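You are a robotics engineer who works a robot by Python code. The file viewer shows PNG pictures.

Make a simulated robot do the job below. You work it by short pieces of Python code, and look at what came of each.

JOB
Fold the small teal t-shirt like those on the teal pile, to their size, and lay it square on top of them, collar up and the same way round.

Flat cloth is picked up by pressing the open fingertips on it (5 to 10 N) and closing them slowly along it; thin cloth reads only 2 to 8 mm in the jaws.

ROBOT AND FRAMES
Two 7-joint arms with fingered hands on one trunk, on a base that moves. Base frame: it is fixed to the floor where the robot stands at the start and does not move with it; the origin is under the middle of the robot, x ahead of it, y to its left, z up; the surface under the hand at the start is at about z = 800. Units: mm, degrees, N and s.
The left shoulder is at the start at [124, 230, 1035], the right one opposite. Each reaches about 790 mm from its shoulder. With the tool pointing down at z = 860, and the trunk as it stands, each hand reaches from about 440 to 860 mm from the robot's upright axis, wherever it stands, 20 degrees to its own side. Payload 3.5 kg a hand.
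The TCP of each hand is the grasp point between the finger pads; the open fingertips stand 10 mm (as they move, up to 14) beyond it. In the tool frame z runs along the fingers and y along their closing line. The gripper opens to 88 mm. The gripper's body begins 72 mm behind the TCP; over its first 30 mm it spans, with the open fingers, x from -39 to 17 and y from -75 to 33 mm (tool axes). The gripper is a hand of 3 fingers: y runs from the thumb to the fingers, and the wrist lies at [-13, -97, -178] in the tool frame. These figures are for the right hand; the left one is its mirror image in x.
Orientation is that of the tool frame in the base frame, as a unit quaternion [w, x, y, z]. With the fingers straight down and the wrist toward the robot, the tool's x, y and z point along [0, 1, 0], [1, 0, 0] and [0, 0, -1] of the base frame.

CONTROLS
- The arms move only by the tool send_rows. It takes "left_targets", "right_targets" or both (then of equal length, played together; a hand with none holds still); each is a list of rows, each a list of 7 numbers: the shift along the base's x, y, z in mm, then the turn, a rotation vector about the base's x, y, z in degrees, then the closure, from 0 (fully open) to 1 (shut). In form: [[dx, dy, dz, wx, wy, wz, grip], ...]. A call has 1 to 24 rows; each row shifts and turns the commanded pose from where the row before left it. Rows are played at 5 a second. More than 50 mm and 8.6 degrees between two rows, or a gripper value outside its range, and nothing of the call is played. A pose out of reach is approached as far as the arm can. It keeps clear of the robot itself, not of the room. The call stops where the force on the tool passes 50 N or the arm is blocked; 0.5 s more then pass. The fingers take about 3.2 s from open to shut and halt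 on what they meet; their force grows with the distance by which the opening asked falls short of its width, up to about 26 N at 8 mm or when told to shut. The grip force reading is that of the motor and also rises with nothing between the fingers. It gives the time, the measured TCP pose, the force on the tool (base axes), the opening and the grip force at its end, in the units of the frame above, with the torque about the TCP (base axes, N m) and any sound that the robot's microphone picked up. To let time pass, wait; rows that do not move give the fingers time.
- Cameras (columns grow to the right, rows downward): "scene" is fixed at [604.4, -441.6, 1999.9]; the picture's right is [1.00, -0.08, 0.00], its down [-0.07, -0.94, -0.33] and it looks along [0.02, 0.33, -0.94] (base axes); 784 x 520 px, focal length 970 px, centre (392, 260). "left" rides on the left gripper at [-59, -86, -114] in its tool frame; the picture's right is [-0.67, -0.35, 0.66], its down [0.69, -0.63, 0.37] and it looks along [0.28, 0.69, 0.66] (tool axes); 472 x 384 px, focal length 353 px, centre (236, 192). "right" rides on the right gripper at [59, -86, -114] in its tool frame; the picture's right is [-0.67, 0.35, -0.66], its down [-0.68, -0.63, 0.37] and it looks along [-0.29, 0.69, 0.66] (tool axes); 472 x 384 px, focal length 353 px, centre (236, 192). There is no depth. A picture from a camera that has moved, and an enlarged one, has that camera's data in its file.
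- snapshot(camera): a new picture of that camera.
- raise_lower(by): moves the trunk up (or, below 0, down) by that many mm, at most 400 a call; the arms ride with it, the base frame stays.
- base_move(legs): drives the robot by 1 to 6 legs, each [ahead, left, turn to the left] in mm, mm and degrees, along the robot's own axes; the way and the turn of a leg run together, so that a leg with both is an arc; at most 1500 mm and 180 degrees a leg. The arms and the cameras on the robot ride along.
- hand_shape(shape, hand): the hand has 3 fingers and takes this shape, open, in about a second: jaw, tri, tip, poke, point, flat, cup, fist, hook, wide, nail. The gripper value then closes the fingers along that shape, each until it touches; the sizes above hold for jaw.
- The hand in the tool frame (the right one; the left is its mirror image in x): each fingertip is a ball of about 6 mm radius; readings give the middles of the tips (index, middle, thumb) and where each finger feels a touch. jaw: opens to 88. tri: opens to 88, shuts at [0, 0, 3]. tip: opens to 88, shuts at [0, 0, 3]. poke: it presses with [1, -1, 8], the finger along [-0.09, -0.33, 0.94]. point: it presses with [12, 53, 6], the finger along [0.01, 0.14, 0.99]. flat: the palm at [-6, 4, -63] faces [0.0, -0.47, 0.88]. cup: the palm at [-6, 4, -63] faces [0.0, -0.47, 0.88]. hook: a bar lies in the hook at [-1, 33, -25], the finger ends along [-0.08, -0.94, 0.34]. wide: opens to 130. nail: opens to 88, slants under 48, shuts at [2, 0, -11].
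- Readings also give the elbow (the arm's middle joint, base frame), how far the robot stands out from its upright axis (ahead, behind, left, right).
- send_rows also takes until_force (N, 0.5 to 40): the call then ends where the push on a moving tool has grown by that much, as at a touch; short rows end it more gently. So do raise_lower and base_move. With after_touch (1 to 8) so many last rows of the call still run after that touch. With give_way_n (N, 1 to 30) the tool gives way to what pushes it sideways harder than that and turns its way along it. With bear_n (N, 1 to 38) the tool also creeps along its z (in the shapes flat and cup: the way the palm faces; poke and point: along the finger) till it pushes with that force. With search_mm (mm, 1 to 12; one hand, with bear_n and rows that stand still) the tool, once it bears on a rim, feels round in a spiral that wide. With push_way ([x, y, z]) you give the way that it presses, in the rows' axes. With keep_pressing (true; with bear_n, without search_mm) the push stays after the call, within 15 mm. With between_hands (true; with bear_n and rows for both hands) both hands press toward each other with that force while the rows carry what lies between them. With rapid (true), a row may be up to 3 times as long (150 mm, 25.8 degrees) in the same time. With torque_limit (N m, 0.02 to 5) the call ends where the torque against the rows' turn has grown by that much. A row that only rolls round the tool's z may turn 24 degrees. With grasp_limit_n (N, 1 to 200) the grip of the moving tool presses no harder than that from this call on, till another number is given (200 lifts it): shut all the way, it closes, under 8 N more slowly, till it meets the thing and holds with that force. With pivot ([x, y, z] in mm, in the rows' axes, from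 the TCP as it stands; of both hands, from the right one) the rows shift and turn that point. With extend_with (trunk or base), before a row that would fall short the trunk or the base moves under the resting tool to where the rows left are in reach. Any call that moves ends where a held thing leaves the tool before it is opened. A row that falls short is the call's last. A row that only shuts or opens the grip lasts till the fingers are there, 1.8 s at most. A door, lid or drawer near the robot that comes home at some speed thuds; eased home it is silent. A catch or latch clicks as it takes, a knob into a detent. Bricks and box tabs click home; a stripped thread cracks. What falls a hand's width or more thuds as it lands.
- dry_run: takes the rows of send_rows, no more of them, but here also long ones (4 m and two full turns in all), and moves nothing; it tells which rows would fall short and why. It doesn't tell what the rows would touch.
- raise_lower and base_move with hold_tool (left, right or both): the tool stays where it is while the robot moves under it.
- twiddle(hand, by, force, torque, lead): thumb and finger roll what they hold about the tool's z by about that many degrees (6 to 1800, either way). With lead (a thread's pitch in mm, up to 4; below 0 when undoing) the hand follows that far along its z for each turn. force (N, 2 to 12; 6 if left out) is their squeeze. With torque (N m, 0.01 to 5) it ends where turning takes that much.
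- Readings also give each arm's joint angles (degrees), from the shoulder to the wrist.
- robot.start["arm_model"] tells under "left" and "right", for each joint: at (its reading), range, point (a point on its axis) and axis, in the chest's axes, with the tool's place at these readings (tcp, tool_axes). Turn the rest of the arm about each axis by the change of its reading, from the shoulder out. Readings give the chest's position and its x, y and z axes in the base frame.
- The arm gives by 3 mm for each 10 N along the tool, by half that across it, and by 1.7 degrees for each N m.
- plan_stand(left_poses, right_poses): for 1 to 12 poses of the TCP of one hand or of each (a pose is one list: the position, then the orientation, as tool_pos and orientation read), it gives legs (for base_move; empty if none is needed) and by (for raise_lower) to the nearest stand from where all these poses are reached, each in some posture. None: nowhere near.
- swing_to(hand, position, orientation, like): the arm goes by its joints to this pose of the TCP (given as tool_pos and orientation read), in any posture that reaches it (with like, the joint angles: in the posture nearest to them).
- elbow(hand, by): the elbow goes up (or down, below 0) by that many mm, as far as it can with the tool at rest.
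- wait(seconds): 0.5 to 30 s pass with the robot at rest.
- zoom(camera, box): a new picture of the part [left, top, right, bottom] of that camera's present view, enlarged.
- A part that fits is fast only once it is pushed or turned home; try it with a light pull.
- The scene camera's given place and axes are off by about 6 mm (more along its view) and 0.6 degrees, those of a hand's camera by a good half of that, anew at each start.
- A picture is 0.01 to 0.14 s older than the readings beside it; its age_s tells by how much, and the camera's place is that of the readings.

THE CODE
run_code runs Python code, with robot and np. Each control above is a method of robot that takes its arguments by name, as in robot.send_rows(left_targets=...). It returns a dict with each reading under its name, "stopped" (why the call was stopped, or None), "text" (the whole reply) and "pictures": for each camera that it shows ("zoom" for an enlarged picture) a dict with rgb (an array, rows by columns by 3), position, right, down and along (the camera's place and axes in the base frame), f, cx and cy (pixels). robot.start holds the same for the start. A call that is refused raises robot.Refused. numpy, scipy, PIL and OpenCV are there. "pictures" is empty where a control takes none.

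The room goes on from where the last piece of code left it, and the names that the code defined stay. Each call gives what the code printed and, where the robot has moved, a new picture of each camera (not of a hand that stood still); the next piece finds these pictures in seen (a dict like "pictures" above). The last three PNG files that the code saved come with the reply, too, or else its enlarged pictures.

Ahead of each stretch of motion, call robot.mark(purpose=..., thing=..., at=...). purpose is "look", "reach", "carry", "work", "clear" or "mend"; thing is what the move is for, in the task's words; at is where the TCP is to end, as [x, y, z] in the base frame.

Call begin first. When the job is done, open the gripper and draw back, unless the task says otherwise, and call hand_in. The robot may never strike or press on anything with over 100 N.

Request:
begin()

```text
The code runs in /workdir/runs/start0.
clock: 0.0
left_tool_pos: [473.8, 70.9, 1113.5]
left_orientation: [-0.001, 0.706, 0.708, 0.0]
left_wrist_force: [0.0, 0.0, 0.0]
left_ft_torque: [0.0, 0.0, 0.0]
left_opening: 87.7
left_grip_force: 0.0
left_shape: jaw
left_fingertips: [[-4.6, 48.7, 2.6], [8.5, 50.3, 3.5], [-0.4, -50.3, 1.3]]
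left_joint angles: [142.7, 62.2, -73.3, 109.3, 135.8, -117.4, 118.6]
left_elbow: [326.0, 358.0, 1221.0]
right_tool_pos: [435.1, -341.5, 1036.8]
right_orientation: [-0.001, 0.707, 0.707, 0.0]
right_wrist_force: [0.0, 0.0, 0.0]
right_ft_torque: [0.0, 0.0, 0.0]
right_opening: 87.7
right_grip_force: 0.1
right_shape: jaw
right_fingertips: [[5.1, 49.0, 2.3], [-8.6, 50.2, 3.0], [-1.1, -50.0, 0.7]]
right_joint angles: [73.6, 127.1, -28.3, 126.7, 131.5, -78.8, 60.6]
right_elbow: [91.0, -496.0, 1164.0]
trunk travel left (down, up): [-107.0, 347.0]
robot x, y, heading: [-2.1, 3.9, -0.2]
stands out: [540.0, 240.0, 420.0, 580.0]
chest position: [67.5, -0.9, 1017.8]
chest axes: [[0.9494, 0.0003, -0.3142], [0.0, 1.0, 0.0009], [0.3142, -0.0009, 0.9494]]
at 0 s; pictures: scene, right, left
```

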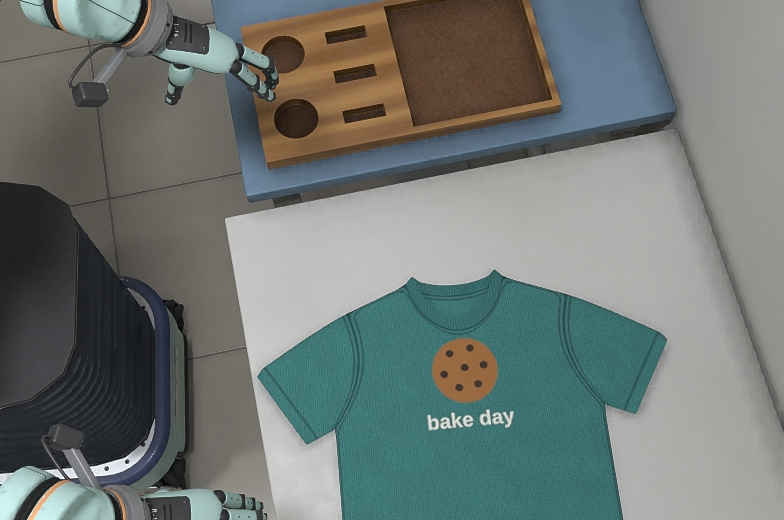

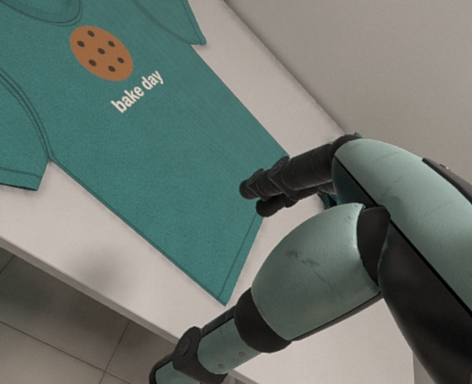

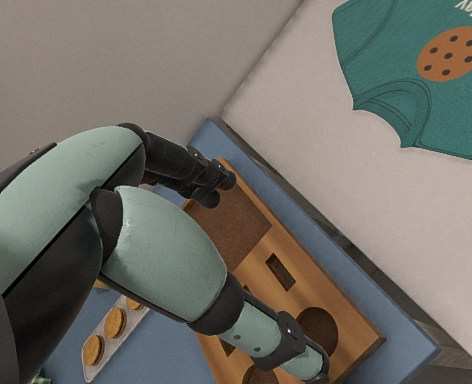

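```python
import numpy as np, json
from PIL import Image
s=robot.start
for k,v in s.items():
    if k not in('pictures','text'): print(k, v)
for k,p in s['pictures'].items():
    print(k,{a:(b if a!='rgb' else b.shape) for a,b in p.items()})
r=robot.zoom(camera='right',box=[236,100,436,260])
print(r['text'])
```

```text
stopped None
clock 0.0
left_tool_pos [473.8, 70.9, 1113.5]
left_orientation [-0.001, 0.706, 0.708, 0.0]
left_wrist_force [0.0, 0.0, 0.0]
left_ft_torque [0.0, 0.0, 0.0]
left_opening 87.7
left_grip_force 0.0
left_shape jaw
left_fingertips [[-4.6, 48.7, 2.6], [8.5, 50.3, 3.5], [-0.4, -50.3, 1.3]]
left_joint angles [142.7, 62.2, -73.3, 109.3, 135.8, -117.4, 118.6]
left_elbow [326.0, 358.0, 1221.0]
right_tool_pos [435.1, -341.5, 1036.8]
right_orientation [-0.001, 0.707, 0.707, 0.0]
right_wrist_force [0.0, 0.0, 0.0]
right_ft_torque [0.0, 0.0, 0.0]
right_opening 87.7
right_grip_force 0.1
right_shape jaw
right_fingertips [[5.1, 49.0, 2.3], [-8.6, 50.2, 3.0], [-1.1, -50.0, 0.7]]
right_joint angles [73.6, 127.1, -28.3, 126.7, 131.5, -78.8, 60.6]
right_elbow [91.0, -496.0, 1164.0]
trunk travel left (down, up) [-107.0, 347.0]
robot x, y, heading [-2.1, 3.9, -0.2]
stands out [540.0, 240.0, 420.0, 580.0]
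chest position [67.5, -0.9, 1017.8]
chest axes [[0.9494, 0.0003, -0.3142], [0.0, 1.0, 0.0009], [0.3142, -0.0009, 0.9494]]
arm_model {'left': {'at': [142.74, 62.18, -73.29, 109.3, 135.84, -117.38, 118.65], 'range': [[-66.0, 170.0], [-23.0, 147.0], [-147.0, 147.0], [2.0, 144.0], [-164.0, 164.0], [-164.0, 164.0], [-172.0, 172.0]], 'point': [[36.2, 173.9, 0.2], [48.1, 230.8, 34.4], [86.6, 276.8, 101.9], [181.5, 359.5, 273.5], [197.4, 275.7, 317.5], [202.9, 85.7, 358.0], [248.2, 85.7, 326.8]], 'axis': [[0.0008, -0.9556, -0.2947], [-0.798, -0.1782, 0.5757], [-0.4257, -0.5096, -0.7477], [0.887, -0.0714, -0.4563], [-0.0284, 0.9777, -0.2082], [-0.8433, 0.4141, -0.3426], [-0.8235, 0.0001, 0.5673]], 'slides': [False, False, False, False, False, False, False], 'tcp': [351.1, 72.9, 219.9], 'tool_axes': [[-0.0007, 1.0, -0.0012], [0.9487, 0.0011, 0.3163], [0.3163, -0.0009, -0.9487]]}, 'right': {'at': [73.62, 127.07, -28.3, 126.75, 131.51, -78.75, 60.55], 'range': [[-66.0, 170.0], [-23.0, 147.0], [-147.0, 147.0], [2.0, 144.0], [-164.0, 164.0], [-164.0, 164.0], [-172.0, 172.0]], 'point': [[36.1, -172.1, 0.5], [55.1, -235.3, 14.3], [25.5, -313.8, 47.6], [-24.2, -495.4, 146.7], [47.2, -462.6, 201.8], [190.2, -352.3, 273.6], [235.5, -352.3, 242.4]], 'axis': [[-0.0013, -0.9551, 0.2963], [-0.2789, -0.2842, -0.9173], [-0.3278, -0.8697, 0.3691], [-0.6625, 0.4901, 0.5664], [0.7358, 0.5675, 0.3695], [0.8393, -0.4264, 0.3374], [0.8237, -0.0003, -0.567]], 'slides': [False, False, False, False, False, False, False], 'tcp': [338.5, -339.7, 135.6], 'tool_axes': [[0.0007, 1.0, 0.0005], [0.9485, -0.0008, 0.3167], [0.3167, 0.0002, -0.9485]]}}
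scene {'position': array([ 604.4, -441.6, 1999.9]), 'right': array([ 0.9972, -0.0751,  0.    ]), 'down': array([-0.0708, -0.9408, -0.3315]), 'along': array([ 0.0249,  0.3306, -0.9435]), 'f': 970.3, 'cx': 392.0, 'cy': 260.0, 'age_s': 0.019, 'rgb': (520, 784, 3)}
right {'position': array([ 349.9, -282.5, 1150.4]), 'right': array([ 0.3485, -0.6717,  0.6538]), 'down': array([-0.6309, -0.6839, -0.3665]), 'along': array([ 0.6933, -0.2848, -0.6621]), 'f': 352.6, 'cx': 236.0, 'cy': 192.0, 'age_s': 0.039, 'rgb': (384, 472, 3)}
left {'position': array([ 388.6,   12.3, 1227. ]), 'right': array([-0.3493, -0.6694, -0.6557]), 'down': array([-0.6303,  0.6856, -0.3642]), 'along': array([ 0.6933,  0.2861, -0.6614]), 'f': 352.6, 'cx': 236.0, 'cy': 192.0, 'age_s': 0.043, 'rgb': (384, 472, 3)}
2.36 times; it has an f, cx and cy of its own
at 0 s; pictures: 002_zoom.png
```

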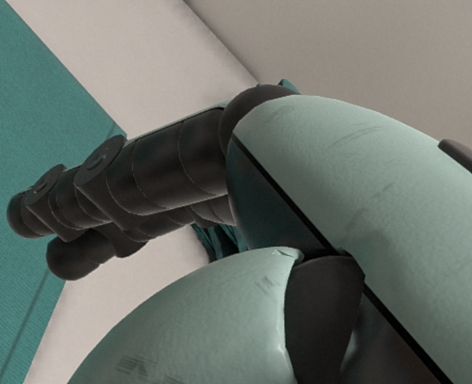

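```python
def ray(p,u,v):
    d=np.array(p['along'])+np.array(p['right'])*(u-p['cx'])/p['f']+np.array(p['down'])*(v-p['cy'])/p['f']
    return np.array(p['position'],float),d/np.linalg.norm(d)
def onz(p,u,v,z=800):
    o,d=ray(p,u,v); return o+d*(z-o[2])/d[2]
def proj(p,X):
    d=np.array(X,float)-p['position']; z=d@p['along']
    return np.array([p['cx']+p['f']*(d@p['right'])/z,p['cy']+p['f']*(d@p['down'])/z])
def tri(obs):
    A=np.zeros((3,3));b=np.zeros(3)
    for p,u,v in obs:
        o,d=ray(p,u,v);M=np.eye(3)-np.outer(d,d);A+=M;b+=M@o
    X=np.linalg.solve(A,b)
    return X,[np.round(proj(p,X)-[u,v],1) for p,u,v in obs]
np.set_printoptions(precision=1,suppress=True)
P0=s['pictures']; S=P0['scene'];R=P0['right'];L=P0['left']
print('cookie',tri([(S,465,370),(R,101,53),(L,449,53)]))
print('armpit near',tri([(S,336,430),(R,49,160)]))
print('sleeve near',tri([(S,307,444),(R,38,190)]))
print('collar',tri([(S,412,277),(L,402,147)]),tri([(S,495,269),(L,353,109)]))
for n,(u,v) in dict(tab_nl=(225,218),tab_fl=(677,129),tab_near=(277,519),tab_far=(783,430),slN1=(258,375),slN2=(307,444),apN=(336,430),shN=(349,314),colN=(412,277),colF=(495,269),shF=(566,293),slF1=(667,338),slF2=(637,413),apF=(606,405),sideN=(342,519),sideF=(622,519)).items():
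    print(n,onz(S,u,v))
for n,(u,v) in dict(hemN=(226,305),hemF=(290,157),apN=(49,160),apF=(192,44),teal=(326,200),teal2=(357,135),tabN=(0,237),tabN2=(180,340),tabF=(228,0)).items():
    print(n,onz(R,u,v))
Image.fromarray(R['rgb']).resize((1416,1152),Image.LANCZOS).save('r.png')
```

```text
cookie (array([ 721. , -171.3,  801.2]), [array([ 3.1, -3. ]), array([ 1. , -1.6]), array([6.5, 0.6])])
armpit near (array([ 550.7, -236.8,  803.8]), [array([-0. , -1.4]), array([1.2, 1.4])])
sleeve near (array([ 515. , -252.4,  811.5]), [array([ 0.1, -1.4]), array([1.3, 1.5])])
collar (array([662.8, -44.3, 805.9]), [array([ 1.9, -3.2]), array([ 4.1, -0.4])]) (array([770.4, -42.3, 806.4]), [array([ 1.2, -2.7]), array([ 2.7, -0.5])])
tab_nl [418.9  54.6 800. ]
tab_fl [1041.5  139.9  800. ]
tab_near [ 474.  -338.8  800. ]
tab_far [1100.8 -279.3  800. ]
slN1 [ 456.4 -161.4  800. ]
slN2 [ 513.9 -252.3  800. ]
apN [ 550.4 -237.8  800. ]
shN [575.4 -90.4 800. ]
colN [660.3 -46.5 800. ]
colF [769.3 -43.7 800. ]
shF [857.4 -83.3 800. ]
slF1 [ 977.7 -152.6  800. ]
slF2 [ 924.4 -244.8  800. ]
apF [ 887.5 -232.   800. ]
sideN [ 551.6 -344.7  800. ]
sideF [ 886.2 -369.9  800. ]
hemN [ 561.2 -495.4  800. ]
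hemF [ 889.4 -495.7  800. ]
apN [ 553.1 -234.6  800. ]
apF [ 893.2 -231.4  800. ]
teal [ 884.3 -610.8  800. ]
teal2 [1196.9 -657.2  800. ]
tabN [ 465.9 -258.8  800. ]
tabN2 [ 492.1 -459.7  800. ]
tabF [1105.2 -207.   800. ]
at 0 s; pictures: r.png
```

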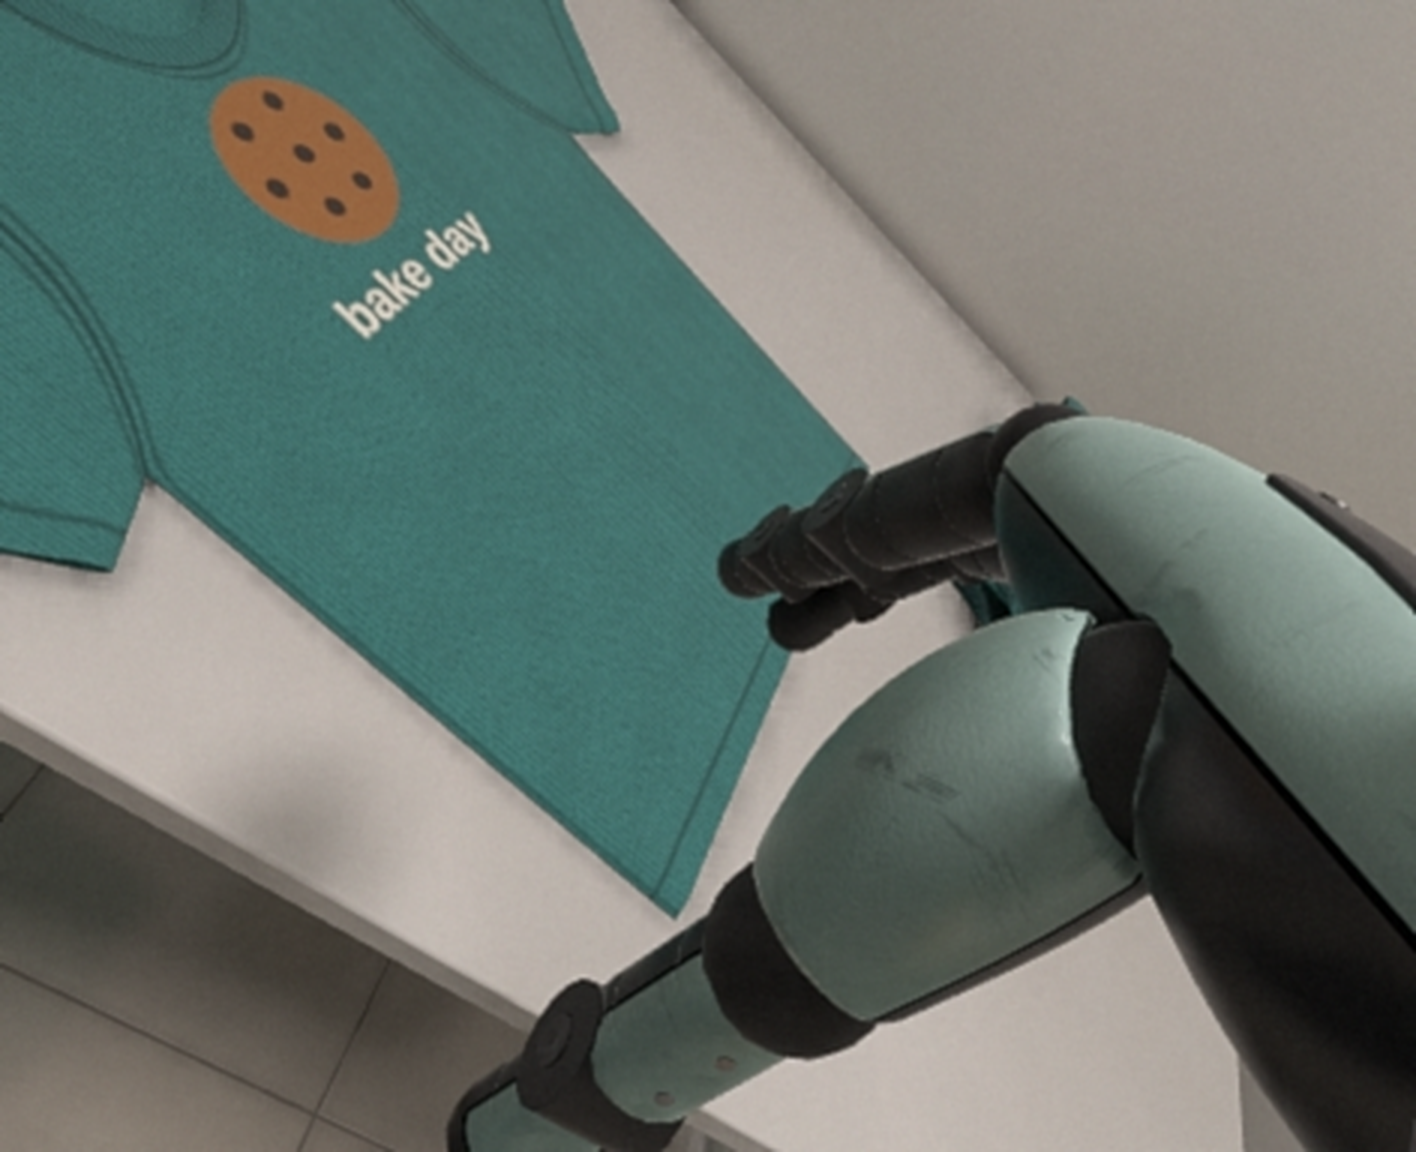

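```python
z1=robot.zoom(camera='right',box=[0,120,100,220])
z2=robot.zoom(camera='scene',box=[380,250,530,350])
z3=robot.zoom(camera='right',box=[180,250,270,330])
for z in (150,250,350,450): print(z,onz(S,188,350,z),onz(S,157,400,z))
print(onz(R,412,350),onz(R,414,383),onz(R,250,378))
```

```text
150 [241.1  50.4 150. ] [181.1 -44.  150. ]
250 [260.8  23.8 250. ] [204.  -65.5 250. ]
350 [280.4  -2.8 350. ] [226.9 -87.  350. ]
450 [300.  -29.4 450. ] [ 249.8 -108.5  450. ]
[ 759.6 -931.8  800. ] [ 698.3 -939.2  800. ] [ 508.  -566.5  800. ]
at 0 s; pictures: 003_zoom.png, 004_zoom.png, 005_zoom.png
```

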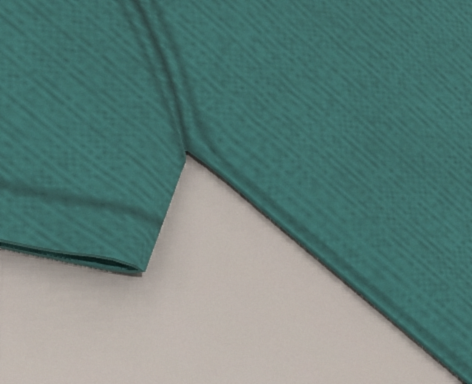

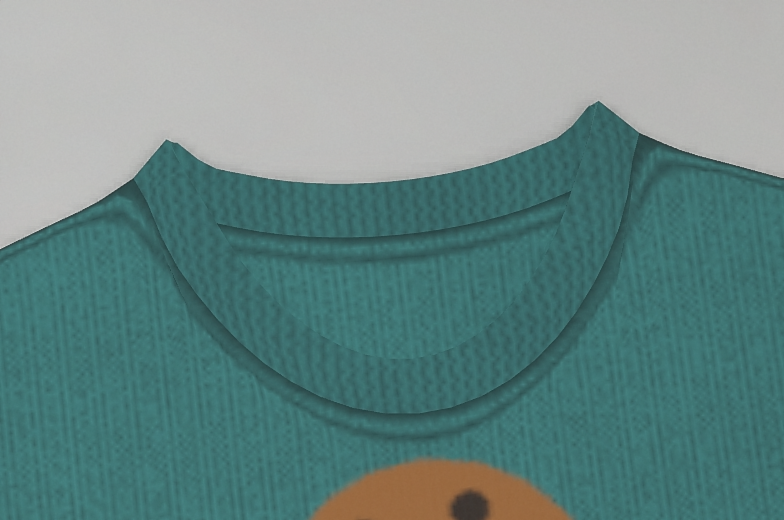

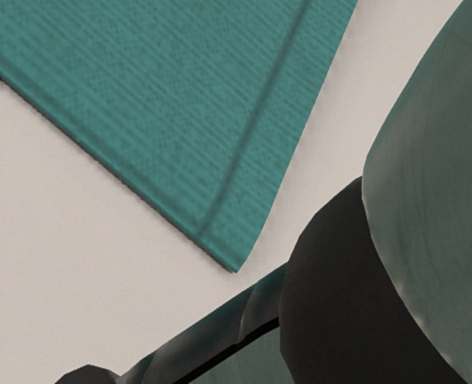

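```python
robot.mark(purpose='reach',thing='small teal t-shirt',at=[535,-625,1037])
r=robot.base_move(legs=[[100,-284,0]])
print(r['text'])
```

```text
clock: 2.5
left_tool_pos: [574.6, -214.6, 1113.5]
left_orientation: [-0.002, 0.706, 0.708, 0.0]
left_wrist_force: [-1.8, 0.1, -0.6]
left_ft_torque: [0.0, -0.13, 0.12]
left_opening: 87.7
left_grip_force: 0.2
left_shape: jaw
left_fingertips: [[-4.6, 48.7, 2.6], [8.5, 50.3, 3.5], [-0.4, -50.3, 1.3]]
left_joint angles: [142.8, 62.1, -73.4, 109.2, 136.0, -117.5, 118.6]
left_elbow: [426.0, 74.0, 1221.0]
right_tool_pos: [535.9, -626.9, 1036.1]
right_orientation: [-0.003, 0.707, 0.707, 0.001]
right_wrist_force: [2.2, -0.6, 0.8]
right_ft_torque: [0.0, 0.43, 0.13]
right_opening: 87.7
right_grip_force: 0.0
right_shape: jaw
right_fingertips: [[5.1, 49.0, 2.3], [-8.6, 50.2, 3.0], [-1.1, -50.0, 0.7]]
right_joint angles: [73.6, 127.1, -28.4, 126.7, 131.6, -78.7, 60.5]
right_elbow: [191.0, -781.0, 1164.0]
trunk travel left (down, up): [-107.0, 347.0]
robot x, y, heading: [100.9, -284.4, -0.2]
stands out: [540.0, 250.0, 420.0, 580.0]
chest position: [168.3, -286.2, 1017.7]
chest axes: [[0.9492, 0.0008, -0.3148], [-0.0002, 1.0, 0.002], [0.3148, -0.0018, 0.9492]]
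at 2 s; pictures: scene, right, left
```

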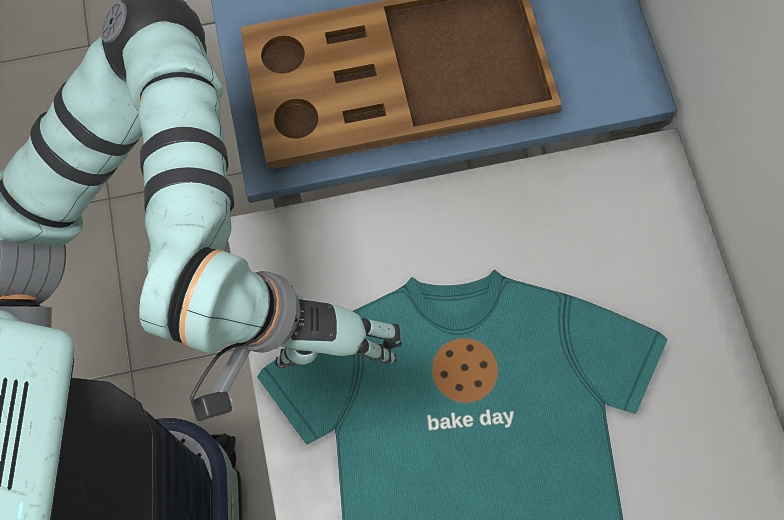

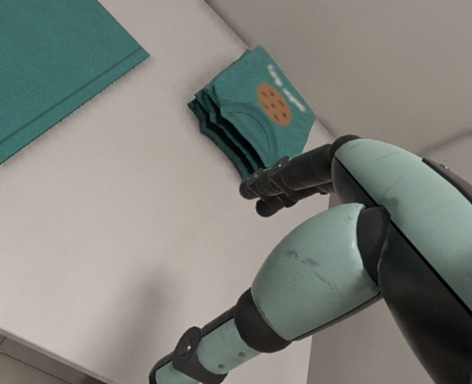

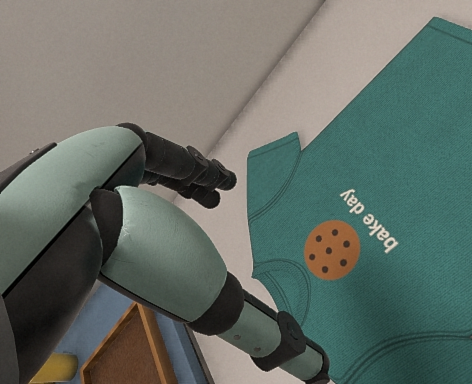

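```python
P1=dict(seen); R1=P1['right'];L1=P1['left']
zp=robot.zoom(camera='right',box=[170,35,350,195])['pictures']['zoom']
print({a:(b if a!='rgb' else b.shape) for a,b in zp.items()})
Image.fromarray(zp['rgb']).resize((zp['rgb'].shape[1]*2,zp['rgb'].shape[0]*2),Image.LANCZOS).save('zp.png')
za=robot.zoom(camera='right',box=[180,75,270,165])['pictures']['zoom']
Image.fromarray(za['rgb']).resize((za['rgb'].shape[1]*2,za['rgb'].shape[0]*2),Image.LANCZOS).save('za.png')
zb=robot.zoom(camera='right',box=[235,40,325,130])['pictures']['zoom']
Image.fromarray(zb['rgb']).resize((zb['rgb'].shape[1]*2,zb['rgb'].shape[0]*2),Image.LANCZOS).save('zb.png')
```

```text
{'position': array([ 450.9, -568.2, 1150.1]), 'right': array([ 0.3, -0.7,  0.7]), 'down': array([-0.6, -0.7, -0.4]), 'along': array([ 0.7, -0.3, -0.7]), 'f': 846.1, 'cx': 178.4, 'cy': 376.8, 'age_s': 0.032, 'rgb': (384, 472, 3)}
at 2 s; pictures: zp.png, za.png, zb.png
```

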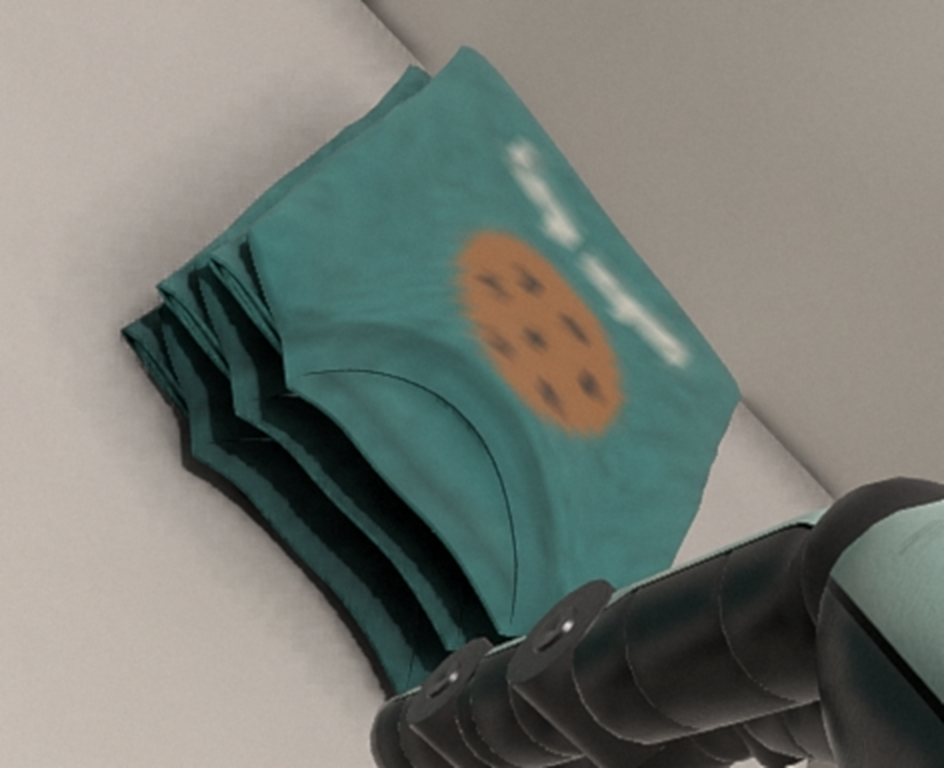

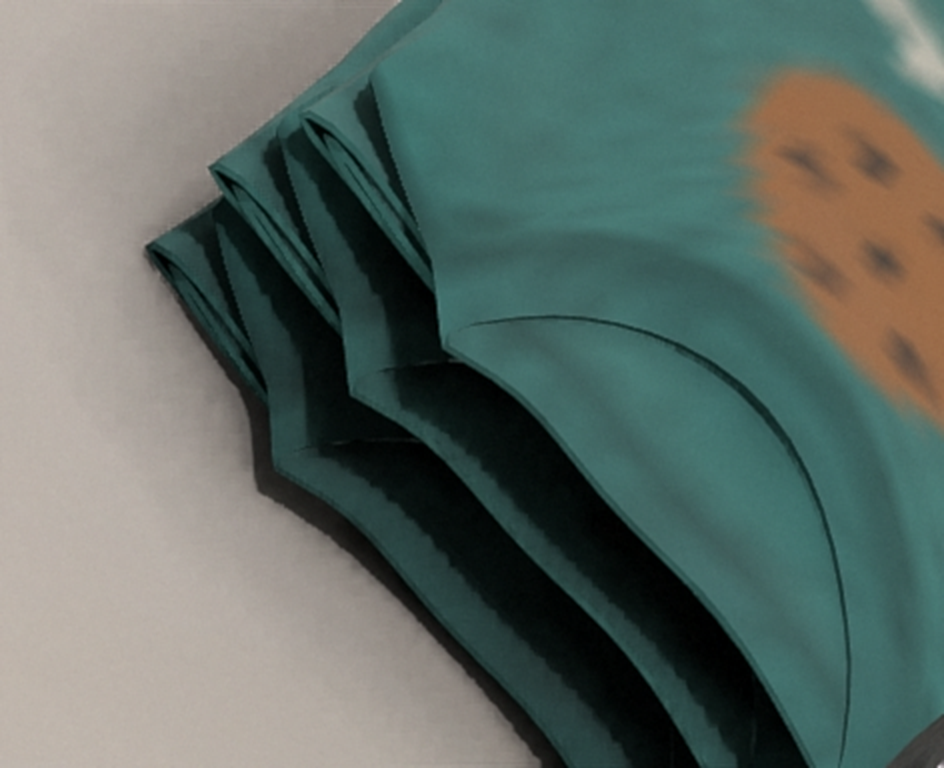

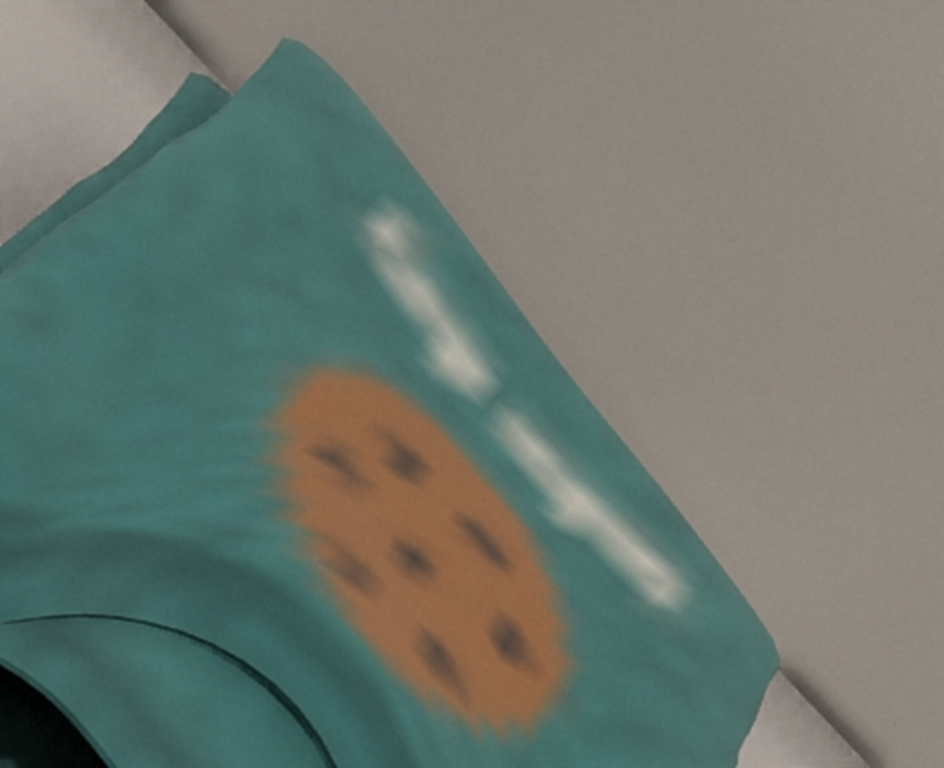

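```python
import cv2
print('far-left top corner',tri([(R,357,132.5),(zp,465/2,46/2)]))
print('hemF',tri([(R1,150,55),(L1,435,17)]))
for z in (840,850,860,870):
    print(z,[onz(zp,u/2,v/2,z)[:2] for u,v in [(465,46),(741,397),(250,232),(287,388),(512,637),(535,337)]])
print('bottom',[onz(zp,u/2,v/2,804)[:2] for u,v in [(122,331),(192,455)]])
def ortho(p,x0,x1,y0,y1,z,sc=2,grid=50):
    # picture up = +x, right = -y
    xs=np.arange(x1,x0,-1/sc); ys=np.arange(y1,y0,-1/sc)
    X,Y=np.meshgrid(xs,ys,indexing='ij')
    D=np.stack([X,Y,np.full_like(X,z)],-1)-p['position']
    w=D@p['along']
    u=p['cx']+p['f']*(D@p['right'])/w; v=p['cy']+p['f']*(D@p['down'])/w
    u[w<=0]=-1e4
    im=cv2.remap(np.ascontiguousarray(p['rgb']),(u-.5).astype('f4'),(v-.5).astype('f4'),cv2.INTER_CUBIC)
    if grid:
        ov=im.copy()
        for x in range(int(np.ceil(x0/grid))*grid,int(x1),grid):
            r_=int((x1-x)*sc); cv2.line(ov,(0,r_),(im.shape[1],r_),(255,255,0),1); cv2.putText(im,str(x),(2,r_-2),0,.4,(255,0,0),1);cv2.putText(ov,str(x),(2,r_-2),0,.4,(255,0,0),1)
        for y in range(int(np.ceil(y0/grid))*grid,int(y1),grid):
            c=int((y1-y)*sc); cv2.line(ov,(c,0),(c,im.shape[0]),(255,255,0),1); cv2.putText(im,str(y),(c+2,12),0,.4,(255,0,0),1);cv2.putText(ov,str(y),(c+2,12),0,.4,(255,0,0),1)
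        im=cv2.addWeighted(im,.7,ov,.3,0)
    return im
def save(im,n): Image.fromarray(im).save(n)
save(ortho(zp,780,1160,-900,-540,855,2.5),'o1.png')
save(ortho(S,400,1100,-560,100,803,1.4),'o2.png')
save(ortho(L1,400,1100,-560,100,803,1.4),'o3.png')
```

```text
far-left top corner (array([1063.9, -593.4,  857.5]), [array([-0.3,  0.3]), array([ 0.8, -1.1])])
hemF (array([ 898.7, -491.5,  793.7]), [array([ 0.5, -0.3]), array([0.2, 0.4])])
840 [array([1098.6, -595. ]), array([1090.8, -774.7]), array([ 904.1, -583.9]), array([ 864. , -622.9]), array([ 862.4, -727.8]), array([ 994.4, -682.3])]
850 [array([1077.7, -594.1]), array([1070.2, -768.1]), array([ 889.5, -583.4]), array([ 850.6, -621.1]), array([ 849.1, -722.6]), array([ 976.8, -678.7])]
860 [array([1056.8, -593.2]), array([1049.6, -761.4]), array([ 874.9, -582.9]), array([ 837.3, -619.3]), array([ 835.9, -717.5]), array([ 959.3, -675. ])]
870 [array([1035.9, -592.4]), array([1028.9, -754.7]), array([ 860.3, -582.4]), array([ 824. , -617.6]), array([ 822.6, -712.3]), array([ 941.8, -671.3])]
bottom [array([ 869.6, -578.2]), array([ 853. , -618.9])]
at 2 s; pictures: o1.png, o2.png, o3.png
```

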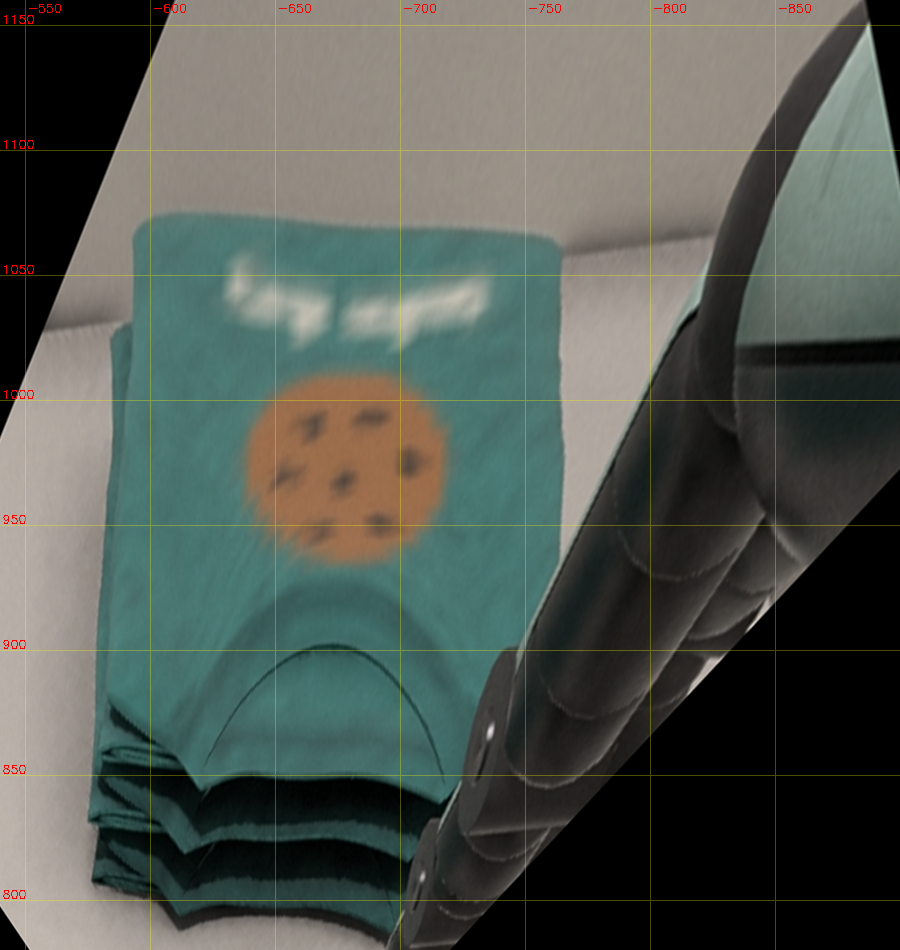

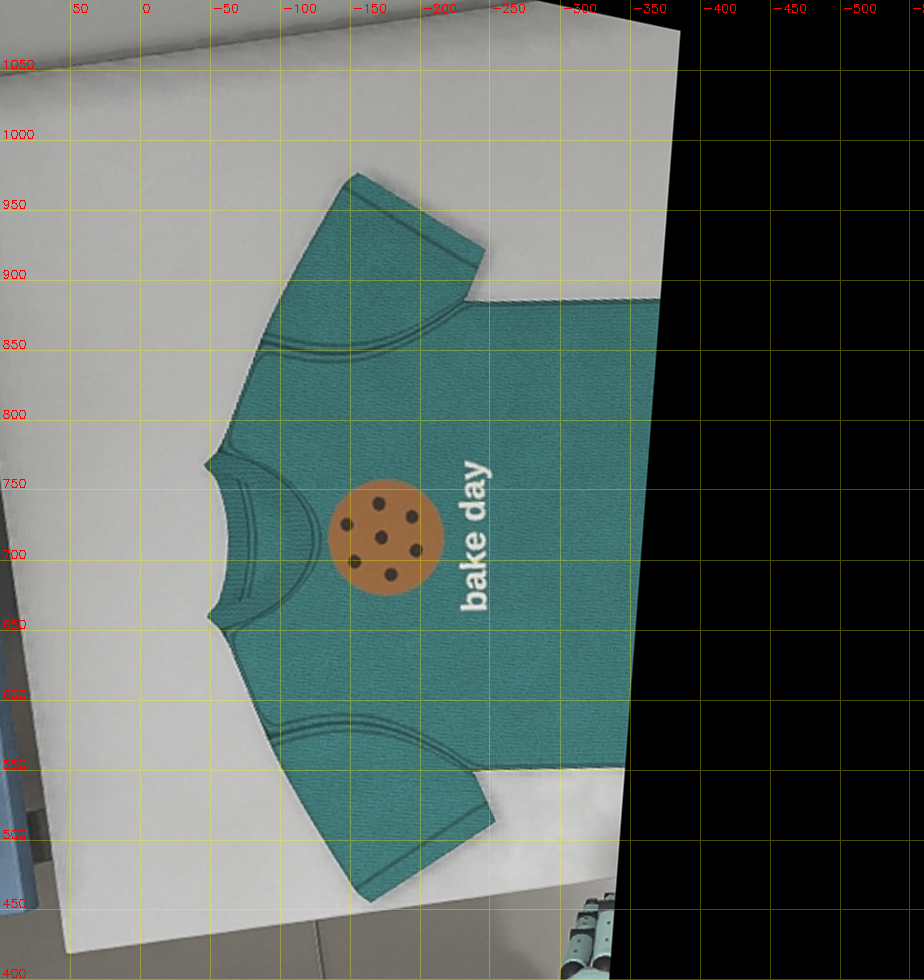

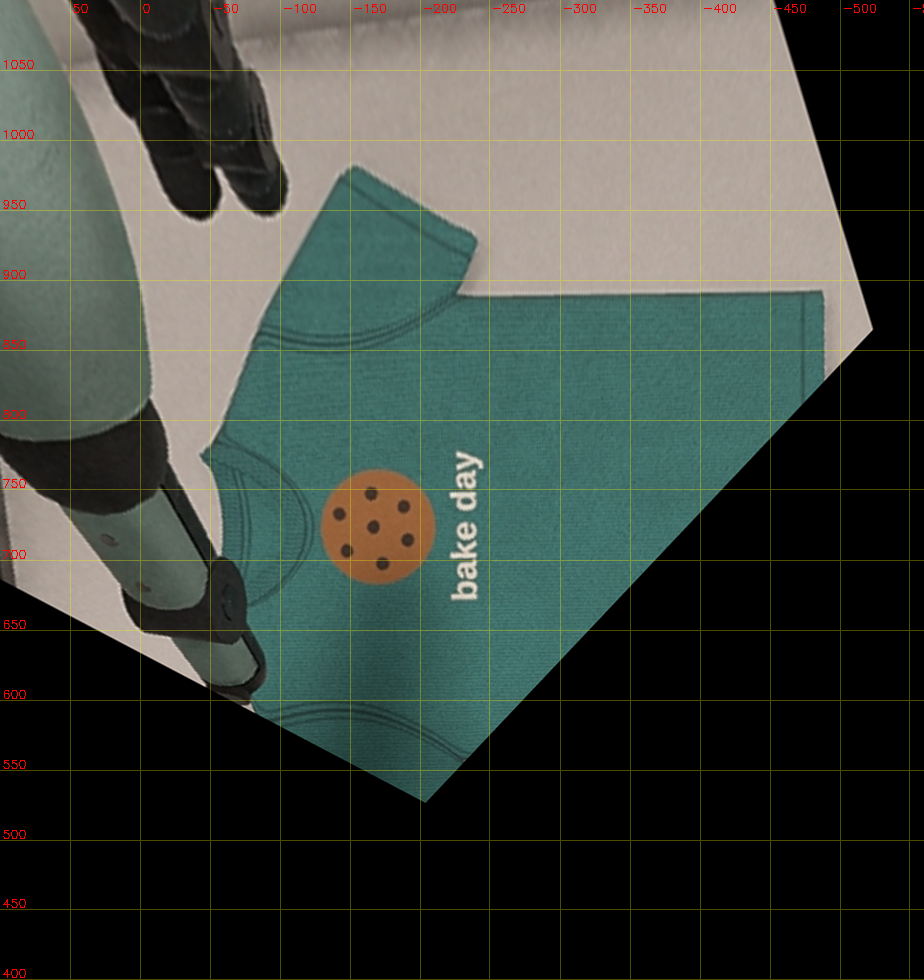

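```python
import time
from scipy.spatial.transform import Rotation as Rot
st=r
R0=Rot.from_matrix(np.array([[0,1,0],[1,0,0],[0,0,-1]]).T)
def q2R(q): return Rot.from_quat([q[1],q[2],q[3],q[0]])
def R2q(Rr):
    q=Rr.as_quat(); return [float(q[3]),float(q[0]),float(q[1]),float(q[2])]
def ori(yaw=0,tilt=0,roll=0):
    # tilt>0: fingers point forward (along the yaw heading)
    return Rot.from_euler('z',yaw,degrees=True)*Rot.from_euler('y',-tilt,degrees=True)*Rot.from_euler('x',roll,degrees=True)*R0
def cur(h): return np.array(st[h+'_tool_pos'],float),q2R(st[h+'_orientation'])
def torows(h,poses):
    p,Rr=cur(h); rows=[]
    for q,Q,g in poses:
        q=np.array(q,float)
        rows.append([float(a) for a in list(q-p)+list((Q*Rr.inv()).as_rotvec(degrees=True))+[g]]); p,Rr=q,Q
    return rows
def dry(l=None,r=None):
    kw={}
    if l: kw['left_targets']=torows('left',l)
    if r: kw['right_targets']=torows('right',r)
    print(robot.dry_run(**kw)['text'])
for name,path in dict(F=[(806,860,0),(806,808,0),(860,1000,10),(950,1165,25),(760,980,25),(570,815,25)],N=[(634,860,0),(634,808,0),(520,1165,0),(700,980,0),(890,815,0)]).items():
    print(name)
    dry([((x,-85,z),ori(0,t),0) for x,z,t in path],[((x,-474,z),ori(0,t),0) for x,z,t in path])
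```

```text
F
left hand would fall short: row 4, 6 (row 4: the arm is stretched; short by 45.0 mm and 3.0 degrees; the last pose is in reach with the trunk moved by 50.0 mm; with extend_with the robot looks for a place from which the rows are in reach)
right hand would fall short: row 4, 6 (row 4: the arm is stretched; short by 46.0 mm and 4.0 degrees; the last pose is in reach with the trunk moved by 50.0 mm; with extend_with the robot looks for a place from which the rows are in reach)
left fingertips at the last pose, as now bent (base frame): [[613.0, -88.0, 835.0], [615.0, -74.0, 835.0], [523.0, -83.0, 794.0]]
right fingertips at the last pose, as now bent (base frame): [[613.0, -467.0, 836.0], [615.0, -481.0, 836.0], [523.0, -472.0, 795.0]]
N
every row is in reach
left fingertips at the last pose, as now bent (base frame): [[937.0, -88.0, 815.0], [938.0, -74.0, 814.0], [838.0, -83.0, 815.0]]
right fingertips at the last pose, as now bent (base frame): [[937.0, -467.0, 815.0], [938.0, -481.0, 814.0], [838.0, -472.0, 816.0]]
at 2 s; pictures: scene
```

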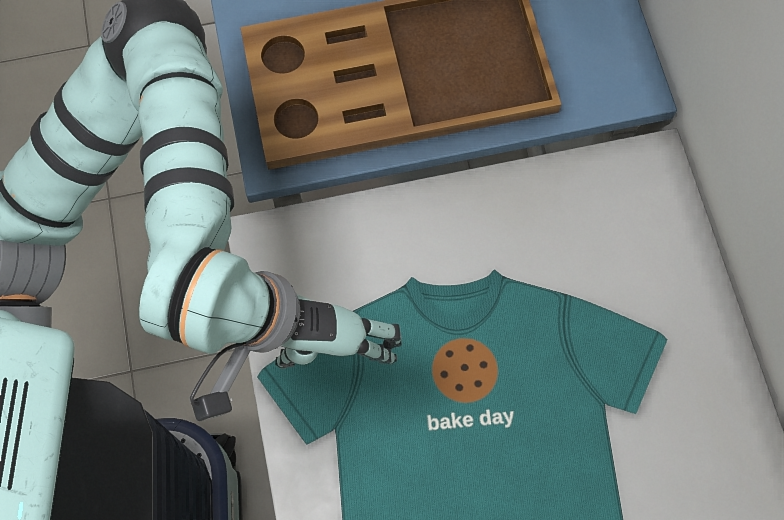

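```python
def frame(C,th):
    t=np.radians(th); a=np.array([np.sin(t),np.cos(t),0]); f=np.array([np.cos(t),-np.sin(t),0]); C=np.array([C[0],C[1],0.])
    return lambda u,v,z: C+a*u+f*v+np.array([0,0,z])
def dry2(l,r,base=None):
    # base: (x,y,heading) of an imagined stand
    if base is not None:
        b0=st['robot x, y, heading']; Rb=Rot.from_euler('z',b0[2]-base[2],degrees=True)
        T=lambda L:[(Rb.apply(np.array(p)-[base[0],base[1],0])+[b0[0],b0[1],0],Rb*Q,g) for p,Q,g in L]
        l=T(l) if l else None; r=T(r) if r else None
    kw={}
    if l: kw['left_targets']=torows('left',l)
    if r: kw['right_targets']=torows('right',r)
    t=robot.dry_run(**kw)['text']
    print('   ',' | '.join(x[:260] for x in t.split('\n') if 'fingertips' not in x and not x.startswith('at ')))
for th,C,base in [(0,(780,-260),None),(20,(770,-270),None),(35,(770,-280),None),(35,(770,-280),(150,-284,0)),(45,(780,-280),(150,-284,0))]:
    F=frame(C,th); print(th,C,base)
    l=[((634,-85,810),ori(),0)]+[(F(185,v,z),ori(-th,t),1) for v,z,t in [(-285,1165,0),(-100,990,0),(87,815,-15)]]
    r=[((634,-474,810),ori(),0)]+[(F(-205,v,z),ori(-th,t),1) for v,z,t in [(-285,1165,0),(-100,990,0),(87,815,-15)]]
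    dry2(l,r,base)
    l=[(F(90,v,z),ori(-th,t),1) for v,z,t in [(-240,810,0),(-87,940,0),(66,820,0)]]
    r=[(F(-205,v,z),ori(-th,t),1) for v,z,t in [(-160,810,0),(-87,870,0),(-14,820,0)]]
    dry2(l,r,base)
    l=[(F(u,-68,z),ori(90-th-25),1) for u,z in [(-210,900),(-210,810),(0,1000),(200,820),(200,1060)]]
    r=[(F(u,68,z),ori(90-th+10),1) for u,z in [(-210,900),(-210,810),(0,1000),(200,820),(200,1060)]]
    dry2(l,r,base)
```

```text
0 (780, -260) None
    every row is in reach
    every row is in reach
    left hand would fall short: row 1, 2, 3 (row 1: the arm would meet the robot's body; short by 110.0 mm and 20.0 degrees; another posture of the arm reaches the last pose; with extend_with the robot looks for a place from which the rows are in reach) | right hand would fall short: row 1, 2, 3, 4, 5 (row 1: the arm is stretched; short by 52.0 mm and 14.0 degrees; no clear posture reaches the last pose from here; it does with the base 212.0 mm ahead and 212.0 to the left; with extend_with the robot looks for a
20 (770, -270) None
    left hand would fall short: row 4 (row 4: the arm is stretched; short by 63.0 mm and 4.0 degrees; no clear posture reaches the last pose from here; it does with the base 100.0 mm ahead and 0.0 to the left; with extend_with the robot looks for a place from whic | right hand would fall short: row 2, 3 (row 2: the arm would meet the robot's body; short by 138.0 mm and 6.0 degrees; another posture of the arm reaches the last pose; with extend_with the robot looks for a place from which the rows are in reach)
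    right hand would fall short: row 1, 2, 3 (row 1: joint 2 at its end (1 is at the shoulder); short by 51.0 mm and 3.0 degrees; another posture of the arm reaches the last pose; with extend_with the robot looks for a place from which the rows are in reach)
    left hand would fall short: row 1, 2 (row 1: the arm would meet the robot's body; short by 41.0 mm and 5.0 degrees; another posture of the arm reaches the last pose; with extend_with the robot looks for a place from which the rows are in reach) | right hand would fall short: row 3, 4, 5 (row 3: the arm is stretched; short by 83.0 mm and 0.0 degrees; no clear posture reaches the last pose from here; it does with the base 212.0 mm ahead and 212.0 to the left; with extend_with the robot looks for a place 
35 (770, -280) None
    left hand would fall short: row 4 (row 4: the arm is stretched; short by 131.0 mm and 8.0 degrees; no clear posture reaches the last pose from here; it does with the base 200.0 mm ahead and 0.0 to the left; with extend_with the robot looks for a place from whi | right hand would fall short: row 2, 3 (row 2: the arm would meet the robot's body; short by 165.0 mm and 12.0 degrees; another posture of the arm reaches the last pose; with extend_with the robot looks for a place from which the rows are in reach)
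    right hand would fall short: row 1, 2, 3 (row 1: joint 2 at its end (1 is at the shoulder); short by 115.0 mm and 12.0 degrees; another posture of the arm reaches the last pose; with extend_with the robot looks for a place from which the rows are in reach)
    right hand would fall short: row 3, 4, 5 (row 3: the arm is stretched; short by 8.0 mm and 0.0 degrees; no clear posture reaches the last pose from here; it does with the base 212.0 mm ahead and 212.0 to the left; with extend_with the robot looks for a place f
35 (770, -280) (150, -284, 0)
    left hand would fall short: row 4 (row 4: the arm is stretched; short by 67.0 mm and 4.0 degrees; no clear posture reaches the last pose from here; it does with the base 100.0 mm ahead and 0.0 to the left; with extend_with the robot looks for a place from whic | right hand would fall short: row 2, 3 (row 2: joint 4, 6 at its end (1 is at the shoulder); short by 353.0 mm and 27.0 degrees; another posture of the arm reaches the last pose; with extend_with the robot looks for a place from which the rows are in reach)
    right hand would fall short: row 1, 2, 3 (row 1: joint 2, 4 at its end (1 is at the shoulder); short by 114.0 mm and 11.0 degrees; another posture of the arm reaches the last pose; with extend_with the robot looks for a place from which the rows are in reach)
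    left hand would fall short: row 1, 2 (row 1: the arm would meet the robot's body; short by 3.0 mm and 0.0 degrees; another posture of the arm reaches the last pose; with extend_with the robot looks for a place from which the rows are in reach) | right hand would fall short: row 4, 5 (row 4: the arm is stretched; short by 166.0 mm and 0.0 degrees; no clear posture reaches the last pose from here; it does with the base 141.0 mm ahead and 141.0 to the left; with extend_with the robot looks for a place fr
45 (780, -280) (150, -284, 0)
    left hand would fall short: row 4 (row 4: the arm is stretched; short by 128.0 mm and 7.0 degrees; no clear posture reaches the last pose from here; it does with the base 200.0 mm ahead and 0.0 to the left; with extend_with the robot looks for a place from whi | right hand would fall short: row 2, 3 (row 2: the arm would meet the robot's body; short by 217.0 mm and 20.0 degrees; another posture of the arm reaches the last pose; with extend_with the robot looks for a place from which the rows are in reach)
    right hand would fall short: row 1, 2, 3 (row 1: joint 2 at its end (1 is at the shoulder); short by 160.0 mm and 18.0 degrees; another posture of the arm reaches the last pose; with extend_with the robot looks for a place from which the rows are in reach)
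    right hand would fall short: row 4, 5 (row 4: the arm is stretched; short by 156.0 mm and 0.0 degrees; no clear posture reaches the last pose from here; it does with the base 200.0 mm ahead and 0.0 to the left; with extend_with the robot looks for a place from
at 2 s; pictures: scene
```

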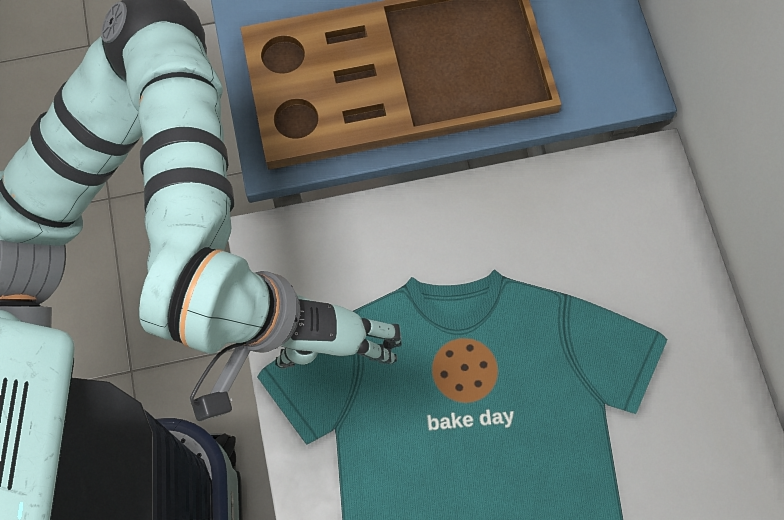

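```python
import re
def dry3(l,r,base=None):
    if base is not None:
        b0=st['robot x, y, heading']; Rb=Rot.from_euler('z',b0[2]-base[2],degrees=True)
        T=lambda L:[(Rb.apply(np.array(p)-[base[0],base[1],0])+[b0[0],b0[1],0],Rb*Q,g) for p,Q,g in L]
        l=T(l) if l else None; r=T(r) if r else None
    kw={}
    if l: kw['left_targets']=torows('left',l)
    if r: kw['right_targets']=torows('right',r)
    t=robot.dry_run(**kw)['text']
    out=[]
    for x in t.split('\n'):
        if 'fingertips' in x or x.startswith('at '): continue
        m=re.match(r'(\w+) hand would fall short: row ([\d, ]+) \((row \d+: [^;]*; short by [\d.]+ mm and [\d.]+)',x)
        out.append(f'{m[1]} {m[2]} [{m[3]}]' if m else x[:150])
    return ' | '.join(out)
t0=time.time()
xc=660
for base in [(130,-284,0),(150,-350,15),(160,-420,25),(170,-500,35),(180,-560,45)]:
  for yl,yr in [(-75,75),(0,90),(45,90),(65,100)]:
    us=[(-478,920),(-478,810),(-380,950),(-270,1000),(-160,950),(-75,825),(-110,1060)]
    l=[((xc-68,y,z),ori(yl),.6) for y,z in us]; rr=[((xc+68,y,z),ori(yr),.6) for y,z in us]
    print(base,yl,yr,dry3(l,rr,base))
print(time.time()-t0)
```

```text
(130, -284, 0) -75 75 right 7 [row 7: the arm would meet the robot's body; short by 22.0 mm and 0.0]
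(130, -284, 0) 0 90 right 6, 7 [row 6: the arm would meet the robot's body; short by 12.0 mm and 0.0]
(130, -284, 0) 45 90 left 1, 2, 3 [row 1: the arm would meet the robot's body; short by 72.0 mm and 10.0] | right 6, 7 [row 6: the arm would meet the robot's body; short by 12.0 mm and 0.0]
(130, -284, 0) 65 100 left 1, 2, 3, 4, 6 [row 1: the arm would meet the robot's body; short by 94.0 mm and 18.0] | right 4, 6, 7 [row 4: the arm would meet the other arm; short by 28.0 mm and 0.0]
(150, -350, 15) -75 75 every row is in reach
(150, -350, 15) 0 90 left 1, 2 [row 1: the arm would meet the robot's body; short by 30.0 mm and 1.0]
(150, -350, 15) 45 90 left 1, 2, 3 [row 1: the arm would meet the robot's body; short by 93.0 mm and 8.0]
(150, -350, 15) 65 100 left 1, 2, 3, 4 [row 1: the arm would meet the robot's body; short by 123.0 mm and 16.0]
(160, -420, 25) -75 75 every row is in reach
(160, -420, 25) 0 90 left 1 [row 1: the arm would meet the robot's body; short by 12.0 mm and 1.0]
(160, -420, 25) 45 90 left 1, 2, 3 [row 1: the arm would meet the robot's body; short by 83.0 mm and 4.0]
(160, -420, 25) 65 100 left 1, 2, 3 [row 1: the arm would meet the robot's body; short by 105.0 mm and 11.0]
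(170, -500, 35) -75 75 every row is in reach
(170, -500, 35) 0 90 every row is in reach
(170, -500, 35) 45 90 left 1, 2, 3 [row 1: the arm would meet the robot's body; short by 62.0 mm and 1.0]
(170, -500, 35) 65 100 left 1, 2, 3 [row 1: the arm would meet the robot's body; short by 86.0 mm and 7.0]
(180, -560, 45) -75 75 left 7 [row 7: joint 5 at its end (1 is at the shoulder); short by 13.0 mm and 0.0]
(180, -560, 45) 0 90 every row is in reach
(180, -560, 45) 45 90 left 1, 2, 3 [row 1: the arm would meet the robot's body; short by 63.0 mm and 0.0]
(180, -560, 45) 65 100 left 1, 2, 3 [row 1: the arm would meet the robot's body; short by 84.0 mm and 4.0]
8.833382606506348
at 2 s; pictures: scene
```

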